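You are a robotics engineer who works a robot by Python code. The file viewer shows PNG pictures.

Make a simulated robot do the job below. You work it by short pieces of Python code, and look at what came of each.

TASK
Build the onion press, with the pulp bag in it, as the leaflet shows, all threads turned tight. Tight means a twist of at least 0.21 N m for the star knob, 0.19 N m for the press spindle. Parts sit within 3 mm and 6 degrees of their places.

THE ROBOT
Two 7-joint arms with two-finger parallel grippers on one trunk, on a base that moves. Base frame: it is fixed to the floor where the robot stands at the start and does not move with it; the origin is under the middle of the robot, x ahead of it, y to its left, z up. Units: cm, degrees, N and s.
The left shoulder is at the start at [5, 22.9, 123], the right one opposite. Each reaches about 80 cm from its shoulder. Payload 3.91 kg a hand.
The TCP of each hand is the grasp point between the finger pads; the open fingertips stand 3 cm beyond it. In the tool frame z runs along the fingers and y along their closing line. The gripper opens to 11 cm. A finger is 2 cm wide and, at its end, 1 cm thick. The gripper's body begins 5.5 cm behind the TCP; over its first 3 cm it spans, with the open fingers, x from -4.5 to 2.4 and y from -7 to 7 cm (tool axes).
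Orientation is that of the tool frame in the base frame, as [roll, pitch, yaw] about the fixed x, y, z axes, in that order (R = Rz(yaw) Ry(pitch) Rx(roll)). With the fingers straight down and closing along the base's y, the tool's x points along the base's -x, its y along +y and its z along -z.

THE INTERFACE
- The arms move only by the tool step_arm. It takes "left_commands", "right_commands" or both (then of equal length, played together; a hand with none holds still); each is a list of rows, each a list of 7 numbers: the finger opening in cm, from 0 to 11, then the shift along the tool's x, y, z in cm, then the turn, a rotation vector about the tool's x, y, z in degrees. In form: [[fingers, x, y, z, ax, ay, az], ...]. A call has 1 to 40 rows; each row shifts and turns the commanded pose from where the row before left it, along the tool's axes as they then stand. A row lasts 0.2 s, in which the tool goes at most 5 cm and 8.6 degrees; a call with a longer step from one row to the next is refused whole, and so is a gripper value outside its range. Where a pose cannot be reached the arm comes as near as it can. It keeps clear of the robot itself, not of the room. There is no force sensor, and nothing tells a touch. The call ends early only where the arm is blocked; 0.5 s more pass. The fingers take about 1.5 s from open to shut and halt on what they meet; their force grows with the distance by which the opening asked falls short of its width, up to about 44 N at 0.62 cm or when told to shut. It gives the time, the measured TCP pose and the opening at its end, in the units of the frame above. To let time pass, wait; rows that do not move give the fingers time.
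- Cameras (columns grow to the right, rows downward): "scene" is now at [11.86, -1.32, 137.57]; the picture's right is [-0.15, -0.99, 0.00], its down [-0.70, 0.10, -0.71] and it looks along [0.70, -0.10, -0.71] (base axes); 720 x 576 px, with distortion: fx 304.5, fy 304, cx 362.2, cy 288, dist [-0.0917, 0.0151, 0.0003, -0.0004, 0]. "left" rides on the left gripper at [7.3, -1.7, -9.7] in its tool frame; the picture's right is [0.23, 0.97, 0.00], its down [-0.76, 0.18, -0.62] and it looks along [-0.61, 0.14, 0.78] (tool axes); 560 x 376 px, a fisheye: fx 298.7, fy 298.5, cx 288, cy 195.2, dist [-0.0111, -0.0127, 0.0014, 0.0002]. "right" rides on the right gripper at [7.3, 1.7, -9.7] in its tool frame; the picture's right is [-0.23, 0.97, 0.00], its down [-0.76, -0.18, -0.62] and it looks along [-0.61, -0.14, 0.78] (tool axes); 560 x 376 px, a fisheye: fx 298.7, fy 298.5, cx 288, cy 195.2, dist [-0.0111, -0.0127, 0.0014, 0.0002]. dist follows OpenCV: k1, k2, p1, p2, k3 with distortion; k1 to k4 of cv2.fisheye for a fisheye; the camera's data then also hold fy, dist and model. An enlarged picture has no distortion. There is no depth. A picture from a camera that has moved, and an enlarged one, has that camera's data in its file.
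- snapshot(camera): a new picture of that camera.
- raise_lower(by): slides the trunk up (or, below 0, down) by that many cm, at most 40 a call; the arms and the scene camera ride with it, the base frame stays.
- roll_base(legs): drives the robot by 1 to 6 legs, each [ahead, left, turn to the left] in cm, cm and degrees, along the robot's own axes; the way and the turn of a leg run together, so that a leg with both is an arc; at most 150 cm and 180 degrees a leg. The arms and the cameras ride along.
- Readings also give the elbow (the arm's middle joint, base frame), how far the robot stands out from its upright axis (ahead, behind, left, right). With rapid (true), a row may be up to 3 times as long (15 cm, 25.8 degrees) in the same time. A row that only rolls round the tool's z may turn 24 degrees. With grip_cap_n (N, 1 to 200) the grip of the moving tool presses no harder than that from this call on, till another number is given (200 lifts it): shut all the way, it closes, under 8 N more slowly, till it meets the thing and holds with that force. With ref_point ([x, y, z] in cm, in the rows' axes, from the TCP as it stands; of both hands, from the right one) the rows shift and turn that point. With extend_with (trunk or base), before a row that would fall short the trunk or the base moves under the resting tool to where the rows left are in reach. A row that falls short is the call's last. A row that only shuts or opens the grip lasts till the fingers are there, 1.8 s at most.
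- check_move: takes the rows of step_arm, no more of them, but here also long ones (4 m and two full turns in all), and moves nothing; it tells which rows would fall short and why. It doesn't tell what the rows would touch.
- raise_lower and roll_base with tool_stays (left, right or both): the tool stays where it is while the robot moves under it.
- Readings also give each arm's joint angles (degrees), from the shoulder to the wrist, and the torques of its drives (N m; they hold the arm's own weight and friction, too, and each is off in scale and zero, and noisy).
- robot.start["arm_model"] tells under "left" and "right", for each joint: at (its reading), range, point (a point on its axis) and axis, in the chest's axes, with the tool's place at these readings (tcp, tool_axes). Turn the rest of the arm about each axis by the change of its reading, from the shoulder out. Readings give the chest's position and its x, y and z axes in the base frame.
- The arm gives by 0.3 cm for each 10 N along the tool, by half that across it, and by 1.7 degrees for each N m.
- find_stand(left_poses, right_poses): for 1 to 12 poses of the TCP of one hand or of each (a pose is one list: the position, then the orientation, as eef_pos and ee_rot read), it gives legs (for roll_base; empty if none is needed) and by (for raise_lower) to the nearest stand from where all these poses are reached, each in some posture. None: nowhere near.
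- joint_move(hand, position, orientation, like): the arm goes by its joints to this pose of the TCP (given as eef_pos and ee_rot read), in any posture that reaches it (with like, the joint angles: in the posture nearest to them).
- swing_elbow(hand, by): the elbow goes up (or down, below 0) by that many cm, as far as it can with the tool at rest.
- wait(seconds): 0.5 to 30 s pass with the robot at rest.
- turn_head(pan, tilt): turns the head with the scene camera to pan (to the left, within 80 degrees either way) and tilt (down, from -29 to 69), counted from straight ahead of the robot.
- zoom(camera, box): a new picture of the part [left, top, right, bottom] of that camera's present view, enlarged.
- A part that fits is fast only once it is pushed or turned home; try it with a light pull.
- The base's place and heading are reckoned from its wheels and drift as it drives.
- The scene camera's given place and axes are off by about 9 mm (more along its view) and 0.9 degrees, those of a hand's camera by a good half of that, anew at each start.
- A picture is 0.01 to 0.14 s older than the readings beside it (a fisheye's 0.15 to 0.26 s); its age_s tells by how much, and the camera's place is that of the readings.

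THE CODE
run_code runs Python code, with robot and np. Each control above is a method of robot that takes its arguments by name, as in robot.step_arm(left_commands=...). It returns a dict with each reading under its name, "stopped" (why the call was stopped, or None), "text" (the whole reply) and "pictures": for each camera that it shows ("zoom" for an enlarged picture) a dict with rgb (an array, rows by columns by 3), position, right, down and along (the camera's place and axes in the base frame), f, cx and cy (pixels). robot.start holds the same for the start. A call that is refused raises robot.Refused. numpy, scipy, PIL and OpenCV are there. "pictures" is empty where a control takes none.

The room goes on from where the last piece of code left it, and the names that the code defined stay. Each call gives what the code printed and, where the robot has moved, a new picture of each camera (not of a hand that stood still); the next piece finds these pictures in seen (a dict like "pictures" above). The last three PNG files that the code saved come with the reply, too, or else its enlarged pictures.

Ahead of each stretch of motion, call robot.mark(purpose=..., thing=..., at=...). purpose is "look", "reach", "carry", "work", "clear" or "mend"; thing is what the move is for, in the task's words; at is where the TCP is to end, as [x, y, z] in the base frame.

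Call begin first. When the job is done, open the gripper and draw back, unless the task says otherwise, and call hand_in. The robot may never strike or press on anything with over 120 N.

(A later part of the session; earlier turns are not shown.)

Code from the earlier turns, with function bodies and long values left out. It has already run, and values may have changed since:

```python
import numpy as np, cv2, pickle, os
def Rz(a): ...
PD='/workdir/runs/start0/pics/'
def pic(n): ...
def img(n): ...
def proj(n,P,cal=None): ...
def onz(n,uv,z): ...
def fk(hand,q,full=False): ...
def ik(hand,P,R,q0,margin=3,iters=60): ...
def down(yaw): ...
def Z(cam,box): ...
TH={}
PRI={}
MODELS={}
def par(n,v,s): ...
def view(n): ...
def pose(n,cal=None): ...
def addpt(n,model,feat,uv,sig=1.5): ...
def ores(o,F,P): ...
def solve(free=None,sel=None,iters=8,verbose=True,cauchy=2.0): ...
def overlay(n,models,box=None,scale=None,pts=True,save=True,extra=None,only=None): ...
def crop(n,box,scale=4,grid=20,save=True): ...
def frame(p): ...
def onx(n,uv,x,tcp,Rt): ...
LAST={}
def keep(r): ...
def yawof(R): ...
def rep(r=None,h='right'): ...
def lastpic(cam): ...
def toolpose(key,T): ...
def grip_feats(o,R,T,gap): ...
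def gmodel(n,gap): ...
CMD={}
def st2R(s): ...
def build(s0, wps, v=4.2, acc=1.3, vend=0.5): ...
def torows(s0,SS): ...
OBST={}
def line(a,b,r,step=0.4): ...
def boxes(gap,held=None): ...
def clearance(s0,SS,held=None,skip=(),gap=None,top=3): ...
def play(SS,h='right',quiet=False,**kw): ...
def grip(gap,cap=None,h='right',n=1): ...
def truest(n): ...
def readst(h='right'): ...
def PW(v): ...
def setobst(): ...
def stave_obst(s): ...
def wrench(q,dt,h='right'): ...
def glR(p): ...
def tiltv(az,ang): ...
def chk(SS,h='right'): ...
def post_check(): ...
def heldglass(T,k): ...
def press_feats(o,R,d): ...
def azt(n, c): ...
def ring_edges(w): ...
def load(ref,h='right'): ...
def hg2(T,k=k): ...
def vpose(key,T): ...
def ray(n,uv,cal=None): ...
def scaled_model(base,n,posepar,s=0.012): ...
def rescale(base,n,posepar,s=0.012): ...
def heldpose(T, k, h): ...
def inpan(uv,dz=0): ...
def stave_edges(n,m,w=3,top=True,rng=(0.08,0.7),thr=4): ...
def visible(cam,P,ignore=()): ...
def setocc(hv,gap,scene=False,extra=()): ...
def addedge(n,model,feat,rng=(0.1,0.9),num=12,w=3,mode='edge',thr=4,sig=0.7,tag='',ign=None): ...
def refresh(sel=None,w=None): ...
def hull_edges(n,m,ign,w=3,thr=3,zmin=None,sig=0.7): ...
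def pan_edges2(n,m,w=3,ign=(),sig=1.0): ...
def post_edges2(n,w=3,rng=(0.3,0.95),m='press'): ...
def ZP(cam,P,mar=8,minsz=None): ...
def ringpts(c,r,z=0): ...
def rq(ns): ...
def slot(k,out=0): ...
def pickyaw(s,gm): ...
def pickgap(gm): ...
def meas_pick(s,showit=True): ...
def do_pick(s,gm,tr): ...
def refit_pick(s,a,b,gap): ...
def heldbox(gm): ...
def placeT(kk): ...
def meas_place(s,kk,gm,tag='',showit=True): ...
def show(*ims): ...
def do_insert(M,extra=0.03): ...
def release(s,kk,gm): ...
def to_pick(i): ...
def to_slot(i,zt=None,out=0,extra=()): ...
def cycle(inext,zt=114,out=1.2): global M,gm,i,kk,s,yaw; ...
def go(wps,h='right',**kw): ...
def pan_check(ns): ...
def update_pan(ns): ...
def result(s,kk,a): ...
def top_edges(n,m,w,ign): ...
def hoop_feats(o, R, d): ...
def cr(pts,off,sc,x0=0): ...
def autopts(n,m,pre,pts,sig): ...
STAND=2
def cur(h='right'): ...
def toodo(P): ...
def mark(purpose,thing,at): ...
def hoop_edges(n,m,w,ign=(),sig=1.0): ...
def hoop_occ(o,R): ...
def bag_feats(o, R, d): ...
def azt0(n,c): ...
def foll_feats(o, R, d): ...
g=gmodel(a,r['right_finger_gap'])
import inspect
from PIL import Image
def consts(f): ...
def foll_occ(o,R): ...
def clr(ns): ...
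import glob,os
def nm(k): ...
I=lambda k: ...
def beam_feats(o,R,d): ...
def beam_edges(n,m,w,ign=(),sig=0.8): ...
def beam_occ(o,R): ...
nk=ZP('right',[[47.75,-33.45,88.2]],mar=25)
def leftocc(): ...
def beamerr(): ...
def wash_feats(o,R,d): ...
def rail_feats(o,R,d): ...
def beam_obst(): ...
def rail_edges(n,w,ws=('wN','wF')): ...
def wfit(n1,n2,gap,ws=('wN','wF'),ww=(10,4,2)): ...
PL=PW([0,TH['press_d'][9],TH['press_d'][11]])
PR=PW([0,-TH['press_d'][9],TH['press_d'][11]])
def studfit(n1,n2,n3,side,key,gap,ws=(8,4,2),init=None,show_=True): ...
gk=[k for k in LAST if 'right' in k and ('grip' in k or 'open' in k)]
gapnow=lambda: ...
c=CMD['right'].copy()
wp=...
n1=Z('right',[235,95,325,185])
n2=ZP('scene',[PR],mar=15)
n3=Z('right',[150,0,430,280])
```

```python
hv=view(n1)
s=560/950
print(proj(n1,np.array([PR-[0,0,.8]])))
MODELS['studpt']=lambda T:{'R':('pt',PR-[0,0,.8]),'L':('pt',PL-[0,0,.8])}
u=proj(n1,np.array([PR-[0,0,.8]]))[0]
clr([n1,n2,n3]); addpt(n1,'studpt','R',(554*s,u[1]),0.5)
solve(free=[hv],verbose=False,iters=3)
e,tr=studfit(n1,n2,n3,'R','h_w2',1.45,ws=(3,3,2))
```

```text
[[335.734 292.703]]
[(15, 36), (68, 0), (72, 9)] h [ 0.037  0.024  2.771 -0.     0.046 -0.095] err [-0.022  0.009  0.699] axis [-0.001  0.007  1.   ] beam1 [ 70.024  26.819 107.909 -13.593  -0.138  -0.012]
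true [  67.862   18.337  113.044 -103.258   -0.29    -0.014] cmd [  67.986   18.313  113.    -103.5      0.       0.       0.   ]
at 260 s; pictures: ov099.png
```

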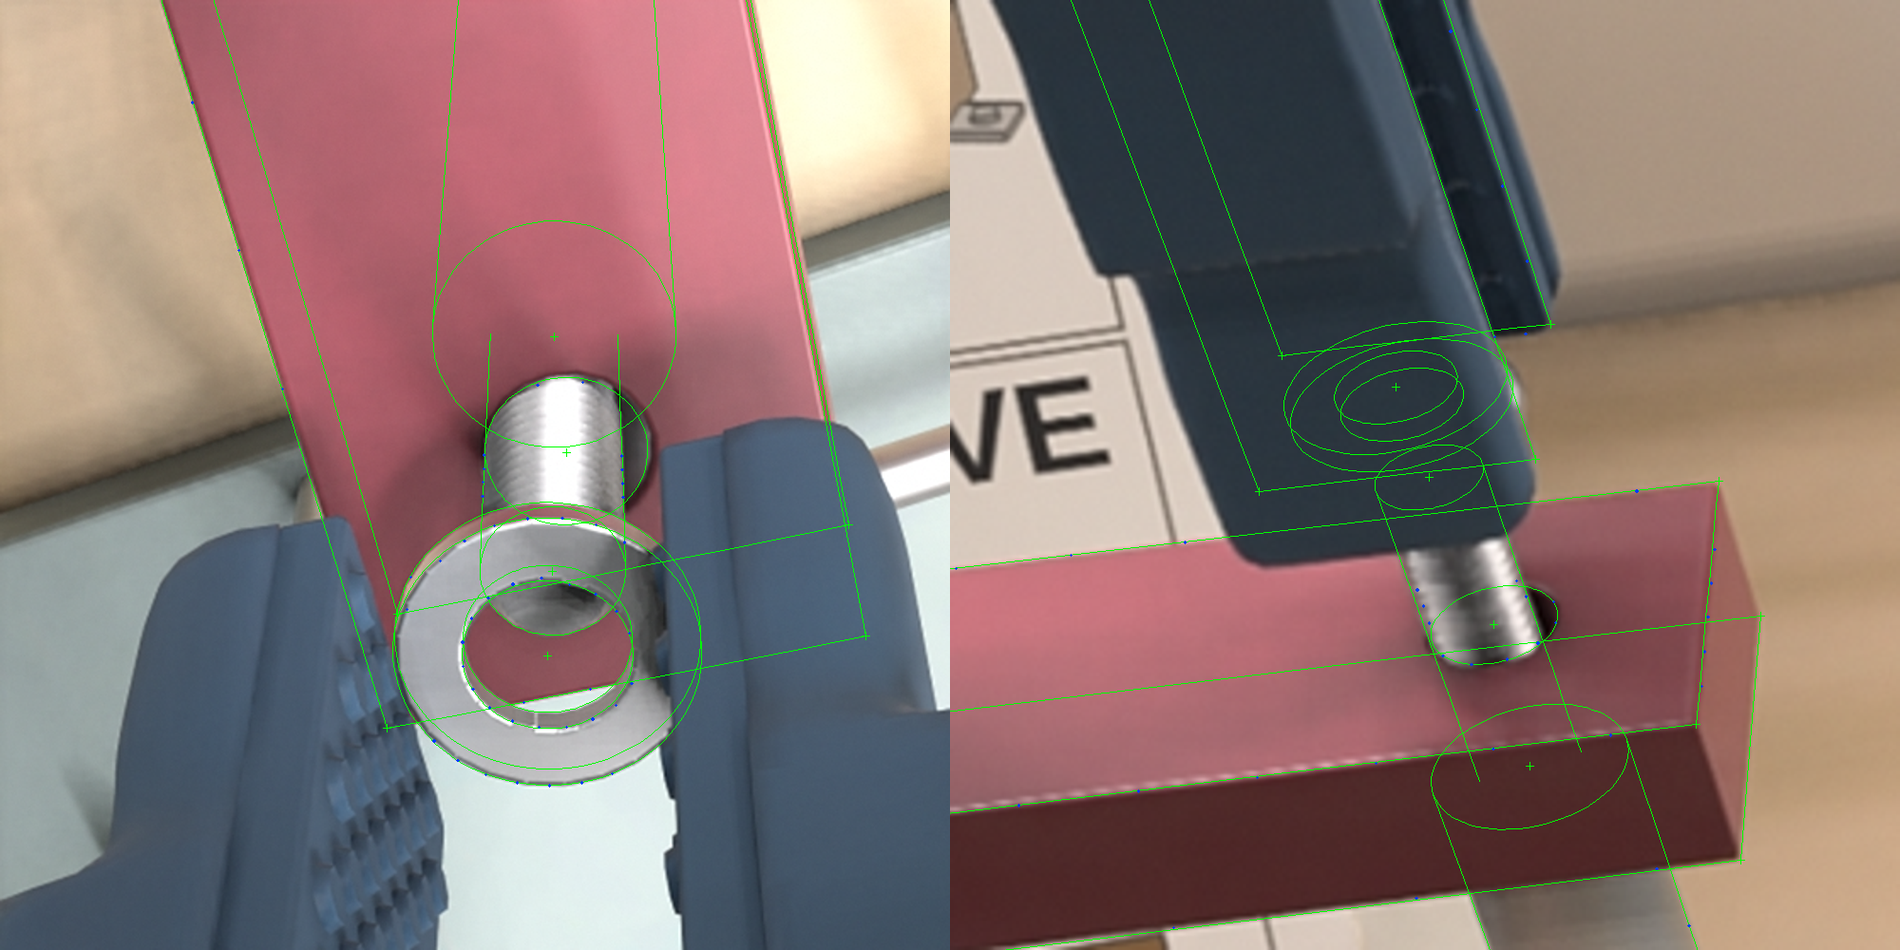

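```python
ref=dict(LAST); c=CMD['right'].copy(); p0=c[:3]-[e[0]-0.01,e[1],0]
go([dict(p=p0+[0,0,-0.3],b=.1),dict(p=p0+[0,0,-1.15])],v=0.4,check=False,settle=0); print(load(ref))
n1=Z('right',[235,95,325,185]); n2=ZP('scene',[PR],mar=15)
show(*[Image.fromarray(img(n)) for n in (n1,n2)])
```

```text
t 261.4 pos [ 68.038  18.243 111.92 ] yaw -103.55 zaxis [-0.001 -0.003 -1.   ] gap 1.44 q [94.6, 37.4, -82.9, 93.1, -85.8, 99.8, -2.1] tq [13.42, 0.19, 6.89, 0.34, -0.04, -0.13, -0.05] chest z 123.52 
[ 0.107  0.559  0.1    0.032  0.019 -0.026]
417_zoom right [235  95 325 185]
418_zoom scene [194. 205. 294. 305.]
at 261 s; pictures: scene, right, ov100.png
```

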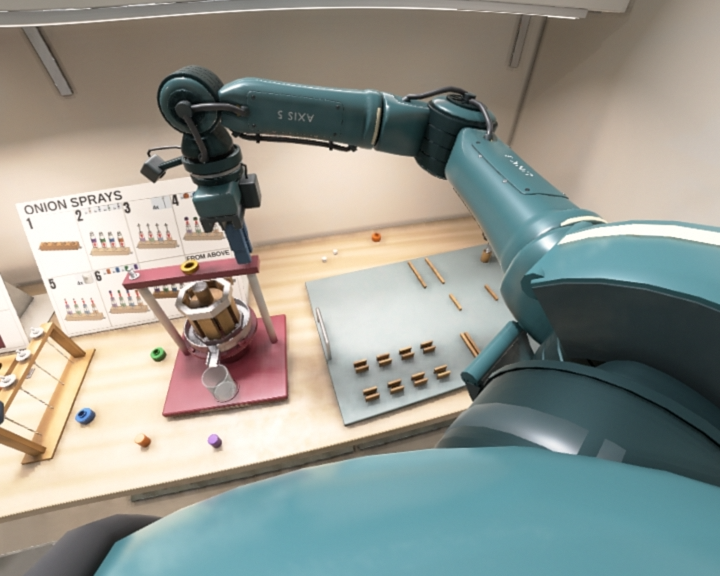

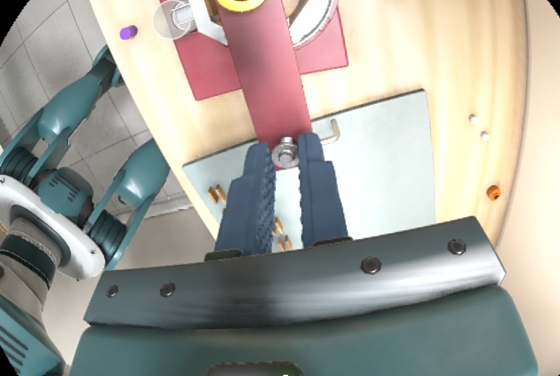

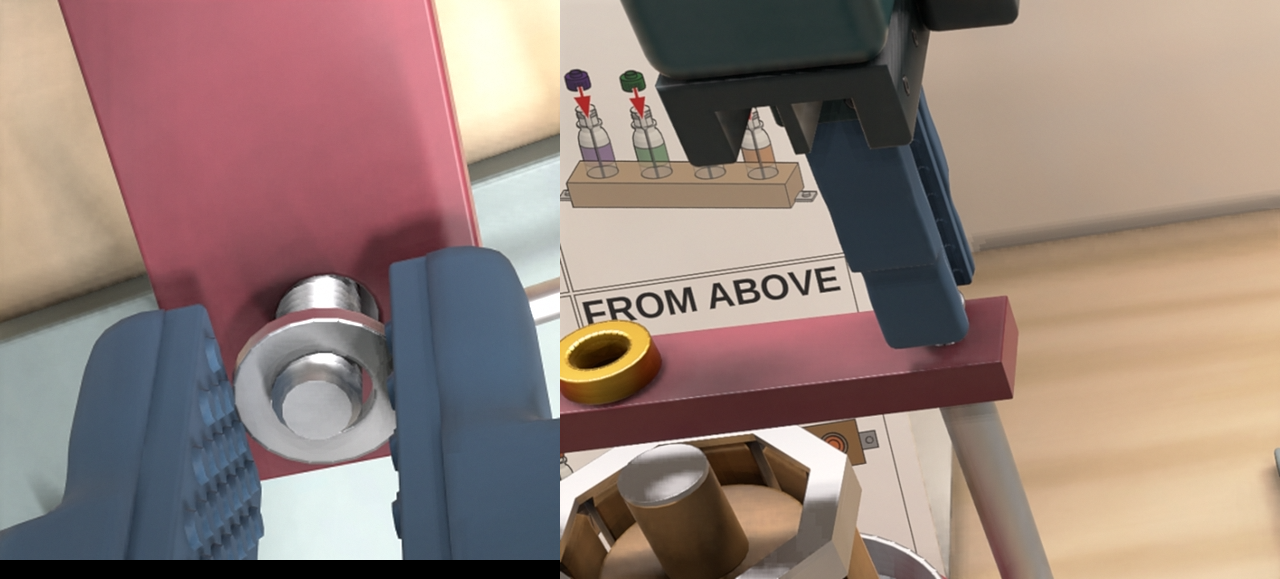

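```python
go([dict(p=p0+[-0.02,0,-2.0])],v=0.5,check=False,settle=0); print(load(ref))
c=CMD['right'].copy()
mark('clear','washer',[c[0],c[1],114])
grip(2.7)
n1=Z('right',[235,95,325,185])
K=np.array([[47.75,-33.45,88.2],[48.98,-39.48,88.05]])
cands=[]
for p in sorted(glob.glob(PD+'*.json')):
    n=os.path.basename(p)[:-5]
    try:
        pc=pic(n); u=proj(n,K); h,w_=img(n).shape[:2]; t,Rr=pose(n)
        d=K-t; 
        for i in range(2):
            if 20<u[i,0]<w_-20 and 20<u[i,1]<h-20:
                u2=proj(n,K[i:i+1]+[0.7,0.7,0]); u3=proj(n,K[i:i+1]+[-0.7,0.7,0]); sc=max(np.linalg.norm(u2-u[i]),np.linalg.norm(u3-u[i]))
                if sc>9: cands.append((round(sc,1),n,i,u[i].round().tolist()))
    except Exception as ex: pass
print(sorted(cands)[::-1][:30])
```

```text
t 262.2 pos [ 68.008  18.303 111.13 ] yaw -103.55 zaxis [-0.    -0.002 -1.   ] gap 1.44 q [93.8, 37.5, -83.3, 93.4, -86.5, 99.0, -2.1] tq [13.34, 0.23, 6.97, 0.19, -0.06, -0.16, -0.07] chest z 123.52 
[-0.557  0.606  0.148 -0.036 -0.078 -0.048]
t 262.8 pos [ 68.018  18.303 111.12 ] yaw -103.55 zaxis [-0.    -0.002 -1.   ] gap 2.64 q [93.8, 37.5, -83.3, 93.4, -86.5, 99.0, -2.1] tq [13.66, -0.19, 7.17, 0.28, -0.01, -0.1, -0.06] chest z 123.52 
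422_zoom right [235  95 325 185]
[(np.float64(64.1), '341_zoom', 0, [312.0, 251.0]), (np.float64(52.9), '254_zoom', 0, [274.0, 333.0]), (np.float64(51.0), '254_zoom', 1, [405.0, 202.0]), (np.float64(29.6), '405_zoom', 0, [673.0, 140.0]), (np.float64(29.6), '400_zoom', 0, [674.0, 140.0]), (np.float64(20.8), '337_zoom', 0, [70.0, 490.0]), (np.float64(18.5), '047_zoom', 0, [558.0, 443.0]), (np.float64(18.5), '003_zoom', 0, [417.0, 365.0]), (np.float64(18.4), '003_zoom', 1, [503.0, 338.0]), (np.float64(17.8), '047_zoom', 1, [604.0, 397.0]), (np.float64(16.5), '270_zoom', 0, [346.0, 513.0]), (np.float64(12.4), '347_right', 0, [151.0, 280.0]), (np.float64(11.5), '339_right', 0, [163.0, 248.0]), (np.float64(11.1), '347_right', 1, [204.0, 315.0]), (np.float64(10.5), '381_right', 0, [303.0, 319.0]), (np.float64(10.5), '374_right', 0, [303.0, 317.0]), (np.float64(10.4), '370_right', 0, [301.0, 310.0]), (np.float64(10.4), '339_right', 1, [211.0, 284.0]), (np.float64(10.1), '384_right', 0, [302.0, 298.0]), (np.float64(9.8), '406_right', 0, [350.0, 313.0]), (np.float64(9.7), '408_right', 0, [351.0, 314.0]), (np.float64(9.6), '402_right', 0, [350.0, 302.0]), (np.float64(9.1), '007_zoom', 0, [110.0, 270.0]), (np.float64(9.0), '007_zoom', 1, [66.0, 287.0])]
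at 263 s; pictures: scene, right, 422_zoom.png
```

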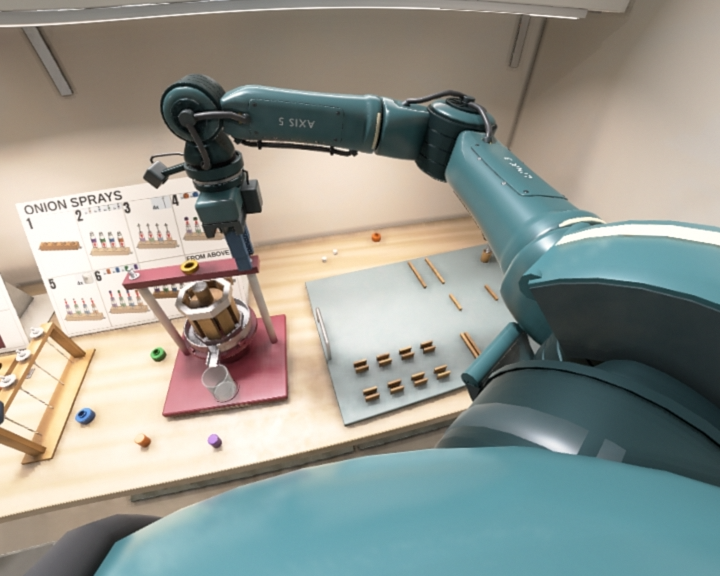

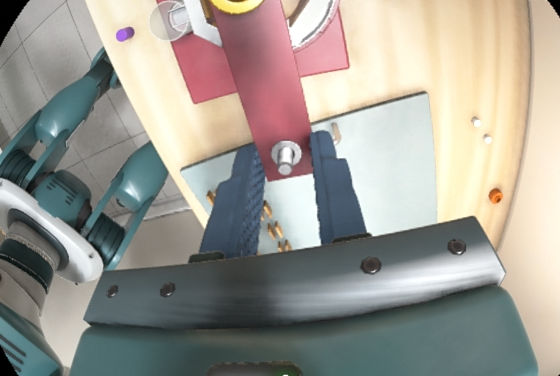

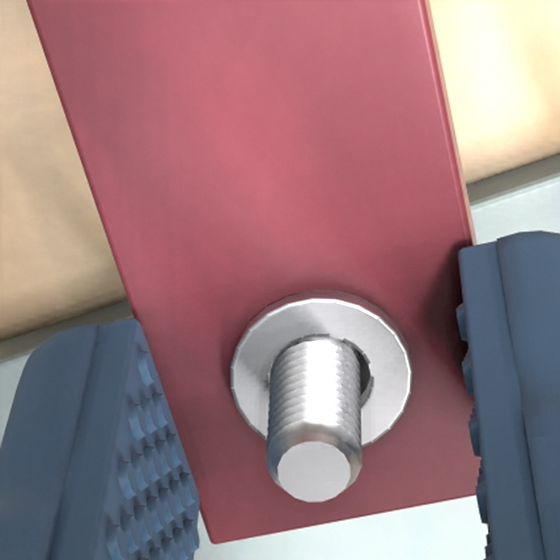

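```python
def bright(im,g=0.55): 
    a=np.asarray(im.convert('RGB')).astype(float)/255; return Image.fromarray((255*a**g).astype(np.uint8))
show(bright(I(254)),bright(crop('047_zoom',[500,350,660,500],scale=4,grid=20,save=False)),bright(crop('003_zoom',[370,290,550,420],scale=4,grid=20,save=False)))
print([(os.path.basename(p)) for p in sorted(glob.glob(PD+'0[0-2]*_zoom.json'))])
show(*[I(k).resize((475,380)) for k in (4,5,6,7)])
```

```text
['002_zoom.json', '003_zoom.json', '004_zoom.json', '005_zoom.json', '006_zoom.json', '007_zoom.json', '010_zoom.json', '011_zoom.json', '012_zoom.json', '013_zoom.json', '014_zoom.json', '015_zoom.json', '016_zoom.json', '017_zoom.json', '018_zoom.json', '019_zoom.json', '020_zoom.json', '021_zoom.json', '022_zoom.json', '023_zoom.json', '024_zoom.json', '025_zoom.json', '026_zoom.json', '027_zoom.json', '028_zoom.json']
at 263 s; pictures: ov101.png, ov102.png
```

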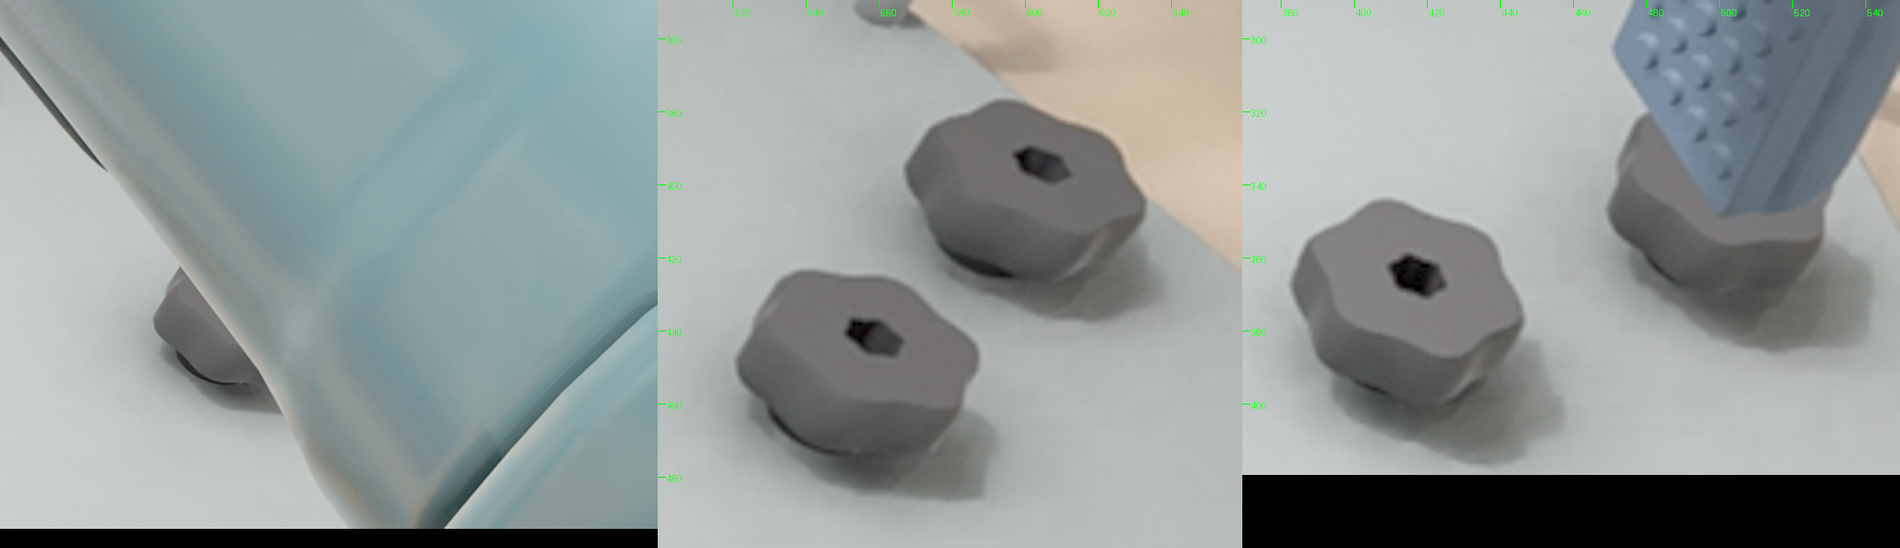

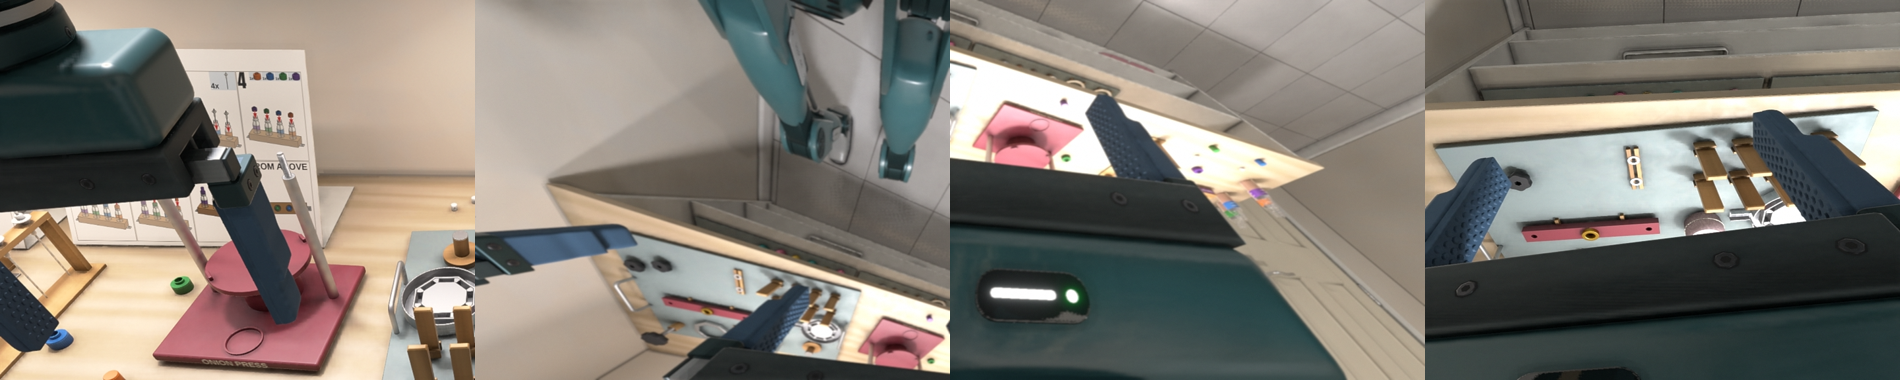

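```python
ims=[I(k).resize((380,304)) for k in range(10,29)]
W=Image.new('RGB',(1900,1216))
for i,im in enumerate(ims): W.paste(im,(380*(i%5),304*(i//5)))
W.save('sheet.png')
```

```text
at 263 s; pictures: sheet.png
```

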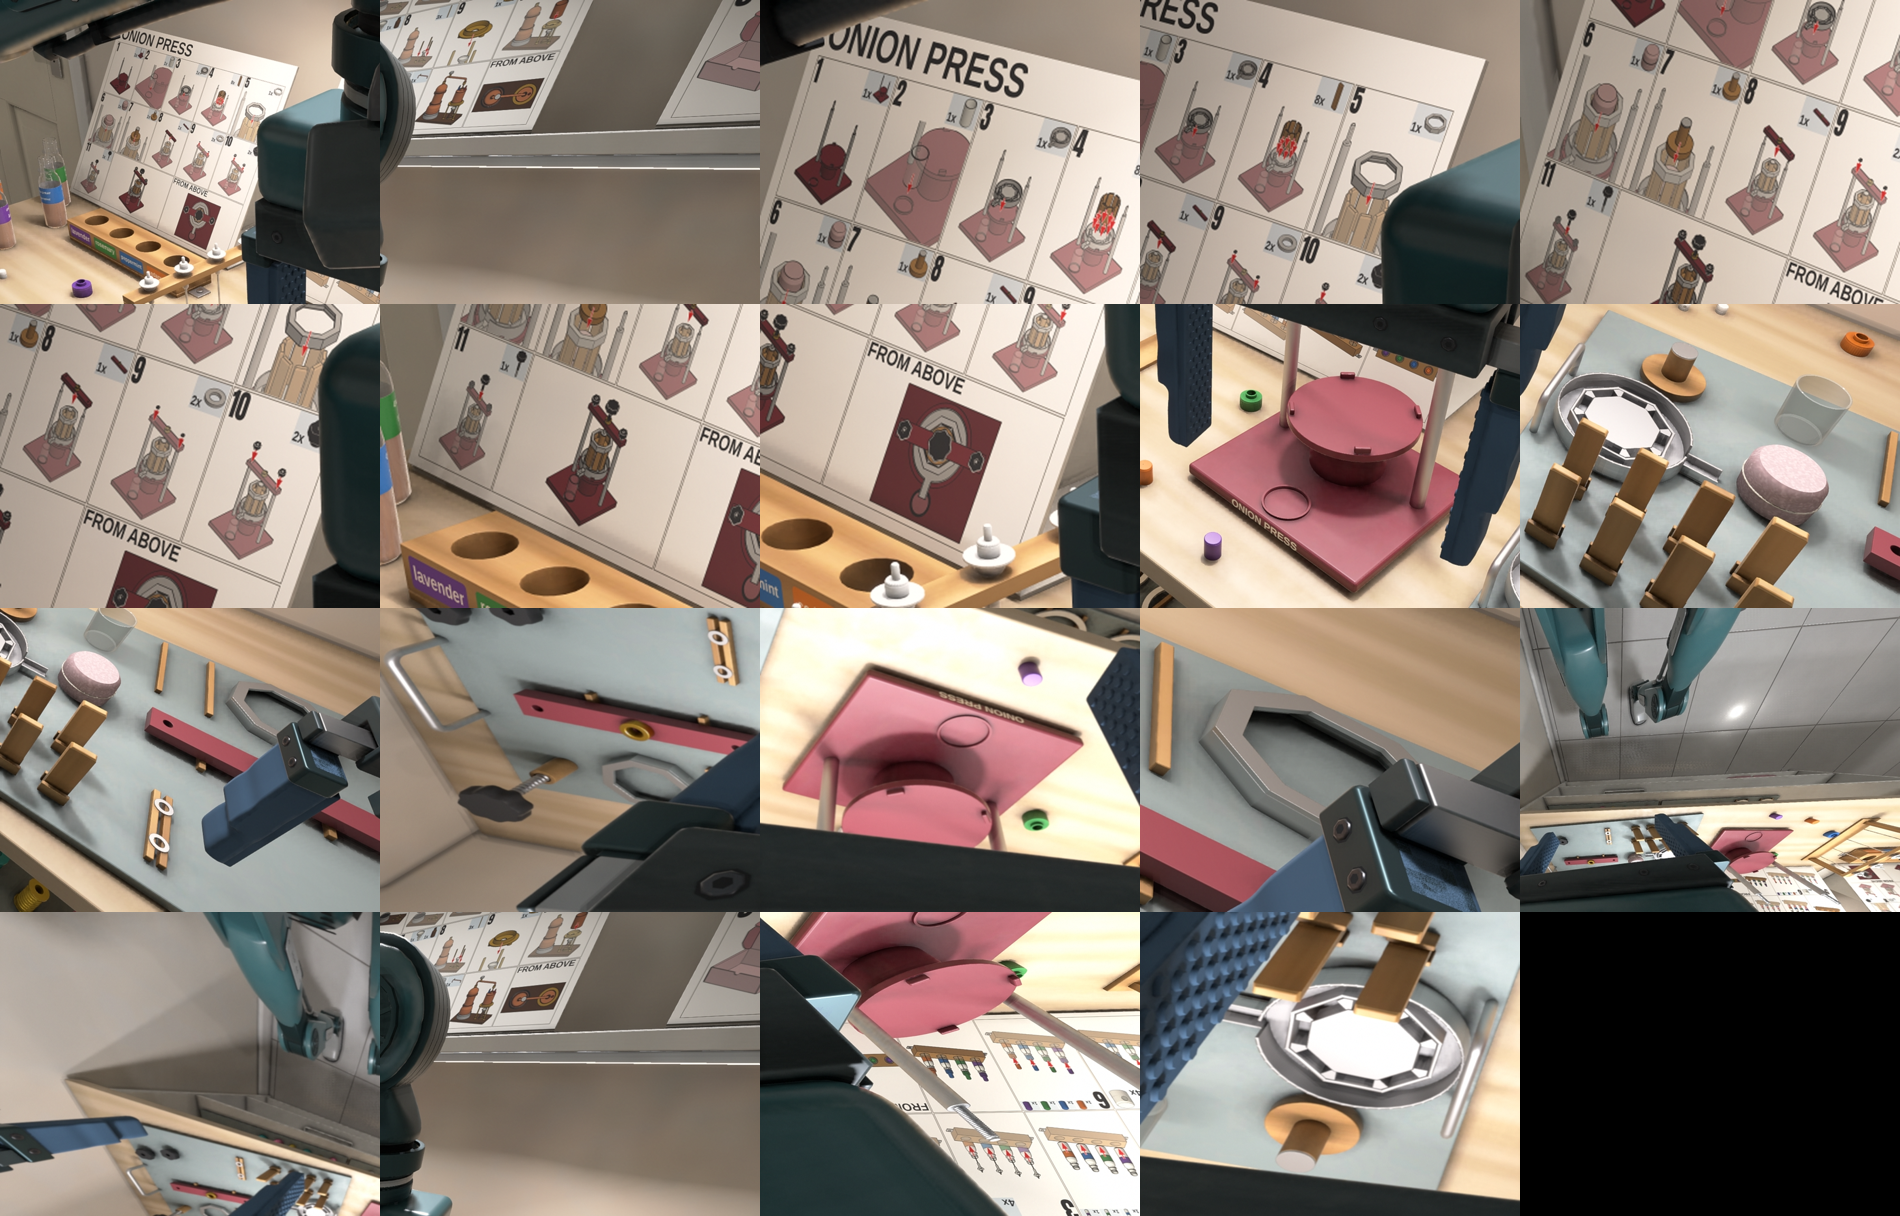

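```python
show(crop('016_zoom',[300,140,500,430],scale=3.3,grid=0,save=False),crop('015_zoom',[380,180,640,500],scale=3,grid=0,save=False),crop('016_zoom',[90,70,300,330],scale=3.3,grid=0,save=False))
```

```text
at 263 s; pictures: ov103.png
```

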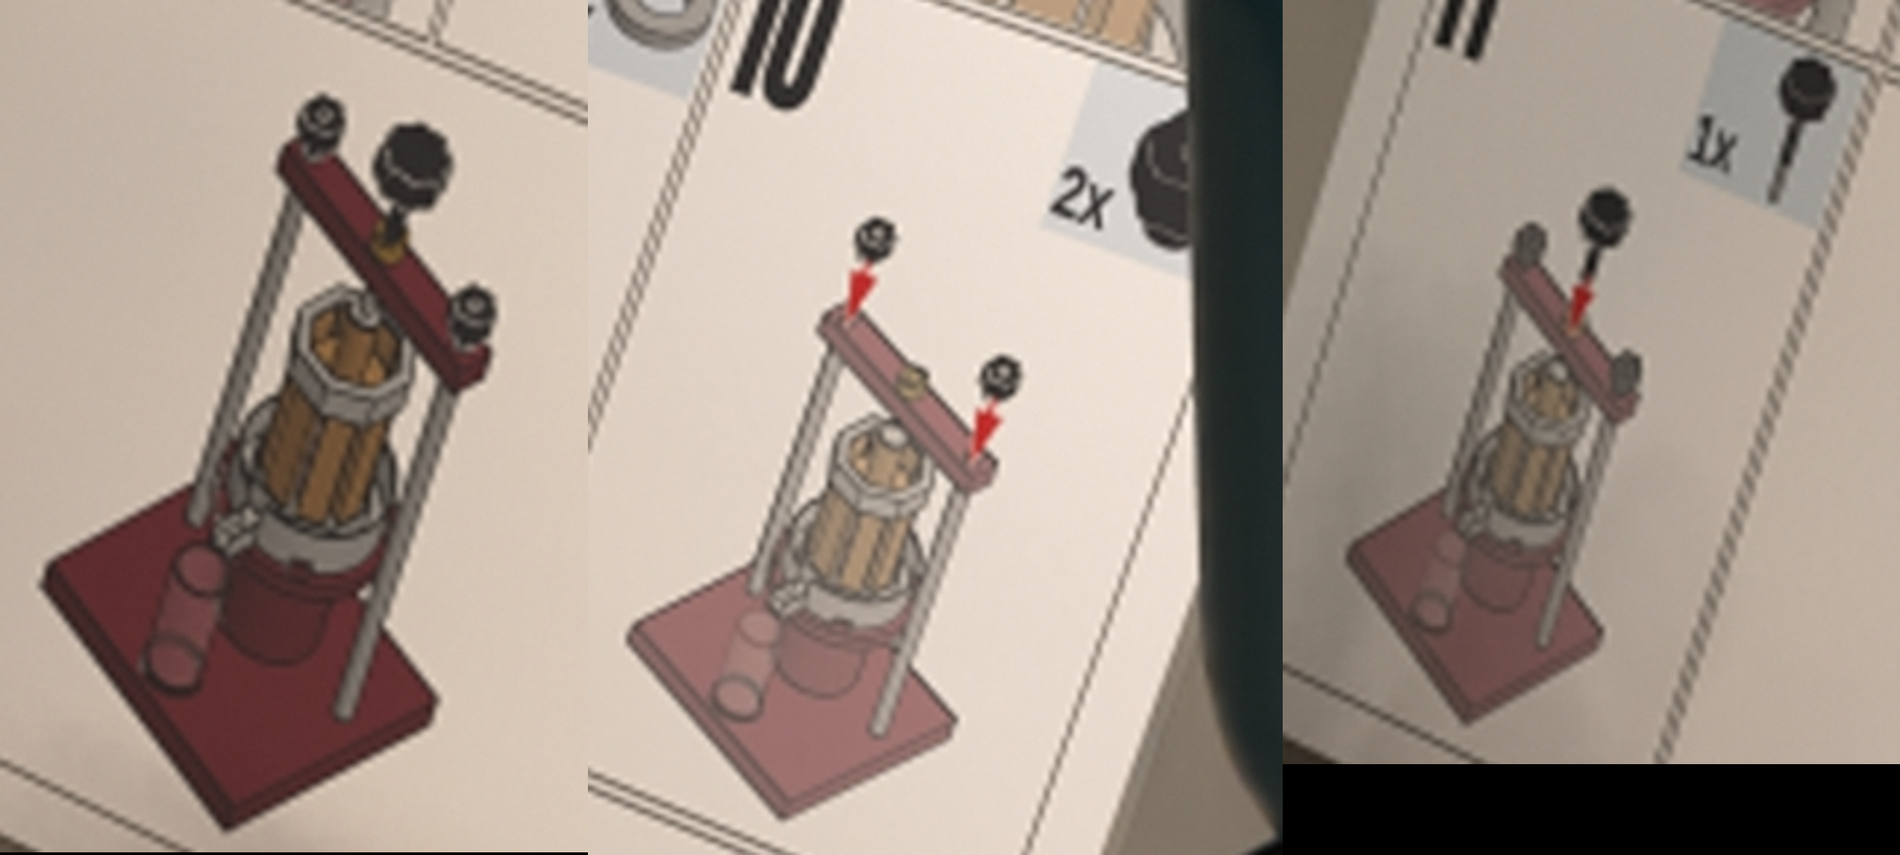

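```python
def star_feats(o,R,d,nl=6,ns=6):
    r0,a,th,rh,H=d[:5]; F={}; M=nl*ns
    t=np.arange(M+1)*2*np.pi/M; r=r0+a*np.cos(nl*t); Q=np.stack([r*np.cos(t),r*np.sin(t),0*t],1)@R.T+o; z=R[:,2]
    for i in range(M): F['t%d'%i]=('seg',Q[i],Q[i+1]); F['b%d'%i]=('seg',Q[i]-z*th,Q[i+1]-z*th)
    for k in range(nl): F['lobe%d'%k]=('pt',Q[k*ns])
    F['c']=('pt',o); F['hub']=('circ',o-z*H,R,rh); F['ha']=('sil',o-z*H,o-z*th,rh,1); F['hb']=('sil',o-z*H,o-z*th,rh,-1); F['bc']=('pt',o-z*H)
    return F
par('knob_d',[1.53,.11,1.2,1.05,1.95],[.3,.05,.3,.3,.3])
for i,k in enumerate(('k0','k1')):
    par(k,[K[i,0],K[i,1],88.2,0,0,0],[.5,.5,.5,60,.05,.05]); MODELS[k]=lambda T,k=k: star_feats(*frame(T[k]),T['knob_d'])
L={'k0':[(540.3,424.2),(564.4,425.8),(587.7,447.2),(579.4,461.7),(551.3,458.9)],'k1':[(595,377.4),(622.4,389.1),(633.4,406.9),(617,413),(586.8,402),(577.3,384.2)]}
for k,c_ in (('k0',(559.2,442.2)),('k1',(605.2,394.9))):
    cc=onz('047_zoom',c_,88.2); Q=np.array([onz('047_zoom',u,88.2) for u in L[k]])-cc; an=np.arctan2(Q[:,1],Q[:,0]); ph=np.degrees(np.angle(np.exp(6j*an).mean()))/6
    print(k,cc,np.degrees(an).round(),np.linalg.norm(Q,axis=1).round(2),ph); TH[k][3]=ph; PRI[k][0][3]=ph; addpt('047_zoom',k,'c',c_,1)
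    for u in L[k]:
        F=MODELS[k](TH); U=np.vstack([proj('047_zoom',F['lobe%d'%j][1]) for j in range(6)]); addpt('047_zoom',k,'lobe%d'%np.argmin(np.linalg.norm(U-u,axis=1)),u,2)
addpt('341_zoom','k0','c',(313,256),2); addpt('337_zoom','k0','c',(70,490),1.5); addpt('003_zoom','k0','c',(417.5,365),1.5)
solve(free=['k0','k1','knob_d'])
show(overlay('047_zoom',['k0','k1'],box=[500,350,660,500],save=False),overlay('341_zoom',['k0'],box=[180,100,440,360],save=False))
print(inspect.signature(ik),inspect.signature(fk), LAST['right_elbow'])
```

```text
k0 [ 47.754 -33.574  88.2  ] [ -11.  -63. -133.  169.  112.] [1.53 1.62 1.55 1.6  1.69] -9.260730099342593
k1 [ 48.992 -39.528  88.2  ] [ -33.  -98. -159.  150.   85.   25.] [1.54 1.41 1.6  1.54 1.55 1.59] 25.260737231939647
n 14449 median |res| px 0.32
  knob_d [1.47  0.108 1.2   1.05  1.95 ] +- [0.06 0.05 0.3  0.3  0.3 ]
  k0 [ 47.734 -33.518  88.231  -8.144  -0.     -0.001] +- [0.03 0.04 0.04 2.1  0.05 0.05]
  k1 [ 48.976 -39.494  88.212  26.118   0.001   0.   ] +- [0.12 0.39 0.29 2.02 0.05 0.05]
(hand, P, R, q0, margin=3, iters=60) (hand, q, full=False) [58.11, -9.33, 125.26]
at 263 s; pictures: ov104.png
```

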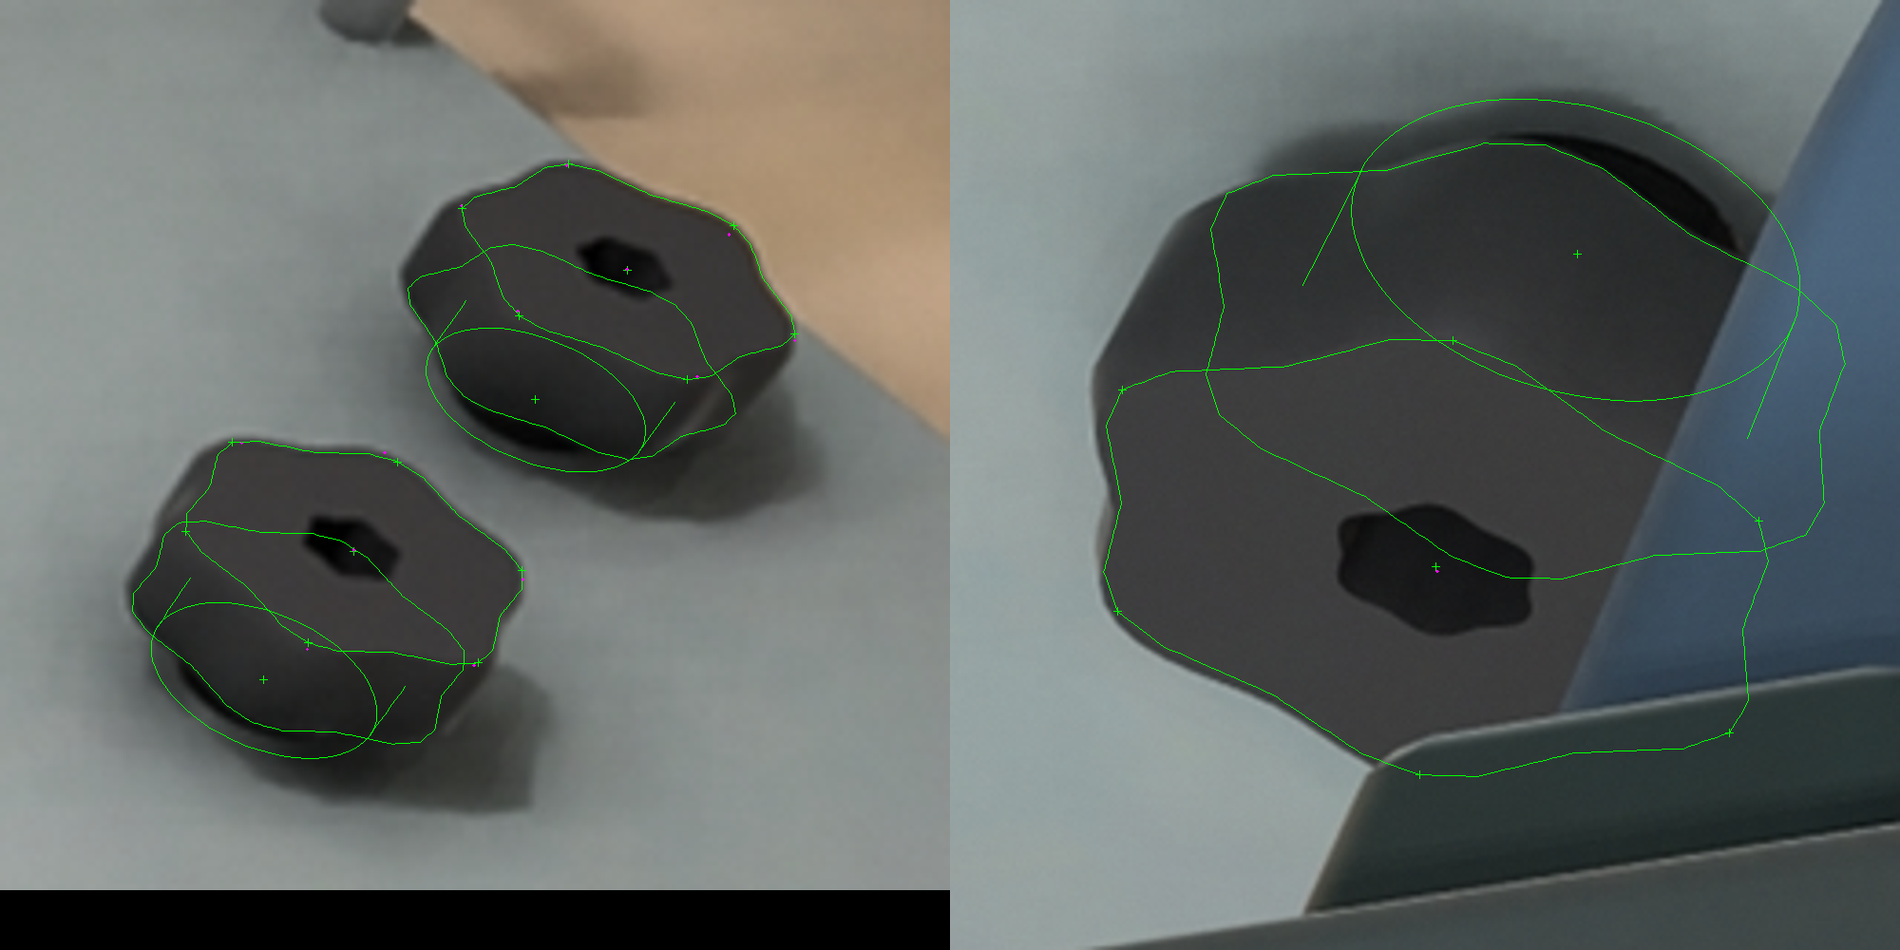

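```python
def toworld(p):
    s=TH['stand%d'%STAND]; S=Rz(s[2]); c0_=np.array([20.,30,0]); return S@(np.array(p,float)-c0_)+c0_+[s[0],s[1],0]
vv=lambda p:0.172*p[...,0]+0.985*p[...,1]
q=[72.5,99.3,-101.4,95.1,-89.9,61.1,-69.8]
p,R,pts,axs=fk('right',q,True); print(p,pts.round(1),vv(pts).round(1))
for k,yw in (('k0',-68),('k1',-94)):
    r=ik('right',toodo(TH[k][:3]+[0,0,1.5]),down(yw),q); qq=r[0] if isinstance(r,tuple) else r
    p,R,pts,axs=fk('right',qq,True); print(k,np.round(qq),p,pts[[1,3,5]].round(1),vv(pts).round(1))
```

```text
[ 28.028 -57.981 -32.891] [[  5.  -16.5   0. ]
 [  5.  -22.9   0. ]
 [  3.6 -32.1   0.5]
 [  2.  -53.8   0.5]
 [ 10.2 -56.5  -4.1]
 [ 28.  -57.9 -13.9]
 [ 28.  -57.9 -19.4]] [-15.4 -21.7 -31.  -52.7 -53.9 -52.2 -52.2]
k0 [-16. 144.  95.  33. -86.  83. -89.] [ 38.33  -40.847  51.883] [[  5.  -22.9   0. ]
 [ 12.3 -39.5  25.2]
 [ 19.6 -43.3  54.1]] [-15.4 -21.7 -26.7 -36.8 -38.9 -39.3 -37.7]
k1 [-13. 144.  80.  32. -82.  79. -71.] [ 39.545 -44.237  51.071] [[  5.  -22.9   0. ]
 [ 11.4 -39.5  25.4]
 [ 20.7 -44.   53.7]] [-15.4 -21.7 -26.8 -37.  -39.2 -39.8 -38.9]
at 263 s; pictures: none, as the robot has not moved
```

```python
cp=np.array(LAST['chest position'],float); CA=np.array(LAST['chest axes'],float).reshape(3,3); print(cp,CA)
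C=CA.T
p,R=fk('right',LAST['right_joint angles'])[:2]; print(cp+C@p,LAST['right_eef_pos'])
def elbow_for(P_,yw,q):
    r=ik('right',C.T@(toodo(P_)-cp),C.T@down(yw),q); qq=r[0] if isinstance(r,tuple) else r
    p,R,pts,axs=fk('right',qq,True); Wp=np.array([toworld(cp+C@x) for x in pts]); print(np.round(qq),toworld(cp+C@p).round(1),'elbow',Wp[3].round(1),'v',vv(Wp).round(1)); return qq
elbow_for([61,-27.5,89.7],-96.4,q)
elbow_for(TH['k0'][:3]+[0,0,1.5],-68,q); elbow_for(TH['k1'][:3]+[0,0,1.5],-94,q); elbow_for([71,-39.2,96.5],-96,q)
```

```text
[ 16.52  19.14 123.52] [[ 0.95   0.313  0.   ]
 [-0.313  0.95   0.   ]
 [ 0.     0.     1.   ]]
[ 68.088  18.565 111.185] [68.07, 18.58, 111.12]
[  72.   99. -103.   94.  -89.   59.  -70.] [ 61.  -27.5  89.7] elbow [ 35.4 -31.5 123.9] v [  9.4   3.7  -5.1 -24.9 -23.5 -16.6 -16.6]
[  69.  120. -110.  105.  -89.   50. -111.] [ 47.7 -33.5  89.7] elbow [ 24.6 -31.7 127.8] v [  9.4   3.7  -5.5 -27.  -27.7 -24.8 -24.8]
[  71.  116. -111.   90.  -80.   52.  -99.] [ 49.  -39.5  89.7] elbow [ 26.1 -32.  126.8] v [  9.4   3.7  -5.5 -27.1 -29.5 -30.5 -30.5]
[  78.   82.  -95.   46.  -80.   77. -102.] [ 71.  -39.2  96.5] elbow [ 43.8 -28.1 122. ] v [  9.4   3.7  -3.8 -20.1 -23.5 -26.4 -26.4]
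at 263 s; pictures: none, as the robot has not moved
```

```python
c=CMD['right'].copy(); k=TH['k0']
def knob_obst(o,r=1.62,H=1.95):
    return np.array([np.r_[o[0]+(r-.4)*np.cos(a),o[1]+(r-.4)*np.sin(a),o[2]-z,.4] for a in np.linspace(0,2*np.pi,16,endpoint=False) for z in (.4,1.)])
OBST['k0']=knob_obst(TH['k0']); OBST['k1']=knob_obst(TH['k1'])
mark('reach','star knob',[k[0],k[1],89.7])
wp=[dict(p=[c[0],c[1],114.0],b=1.2),dict(p=[62,4,112.5],b=6,gap=3.4),dict(p=[k[0]+.8,k[1]+3,98],yaw=-67,gap=4.4,b=3),dict(p=[k[0]+.12,k[1]+.08,92.0])]
go(wp,minc=0.1)
n1=Z('right',[215,70,355,210]); n3=Z('right',[150,0,430,280]); nb=ZP('scene',[PR],mar=15); nk=ZP('right',[TH['k1'][:3]],mar=25)
show(bright(overlay(n1,['k0'],save=False)),bright(overlay(nk,['k1'],save=False)))
```

```text
rows 21 clearance [(('beamP', 'tip-'), (0.05, 0.0)), (('beamP', 'tip+'), (0.12, 0.0)), (('postR', 'tip-'), (0.94, 0.0))]
Traceback (most recent call last):
  File "code134", line 7, in <module>
    go(wp,minc=0.1)
    ~~^^^^^^^^^^^^^
  File "code66", line 8, in go
    return _go2(wps,h,**kw)
  File "code50", line 9, in go
    if c<kw.get('minc',0.3): raise RuntimeError('clearance too small')
                             ^^^^^^^^^^^^^^^^^^^^^^^^^^^^^^^^^^^^^^^^^
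RuntimeError: clearance too small
at 263 s; pictures: scene
```

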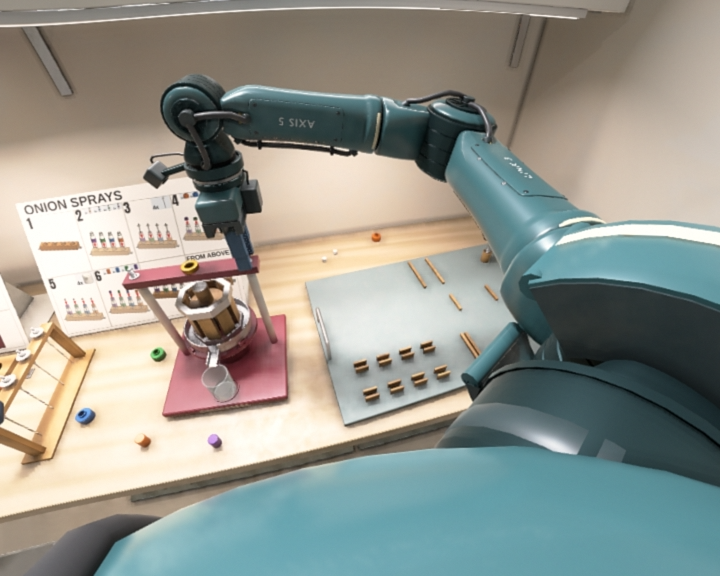

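```python
go(wp,minc=0.0)
n1=Z('right',[215,70,355,210]); n3=Z('right',[150,0,430,280]); nb=ZP('scene',[PR],mar=15); nk=ZP('right',[TH['k1'][:3]],mar=25)
show(bright(overlay(n1,['k0'],save=False)),bright(overlay(nk,['k1'],save=False)))
```

```text
rows 21 clearance [(('beamP', 'tip-'), (0.05, 0.0)), (('beamP', 'tip+'), (0.12, 0.0)), (('postR', 'tip-'), (0.94, 0.0))]
t 267.5 pos [ 47.863 -33.375  92.13 ] yaw -67.15 zaxis [-0.002 -0.005 -1.   ] gap 4.34 q [87.0, 125.6, -112.9, 106.4, -96.0, 65.4, -112.9] tq [-2.53, -0.03, 6.22, 0.76, -0.06, -0.21, -0.04] chest z 123.61 
428_zoom right [215  70 355 210]
429_zoom right [150   0 430 280]
430_zoom scene [194. 205. 294. 305.]
431_zoom right [243. 182. 333. 272.]
at 268 s; pictures: scene, right, ov105.png
```

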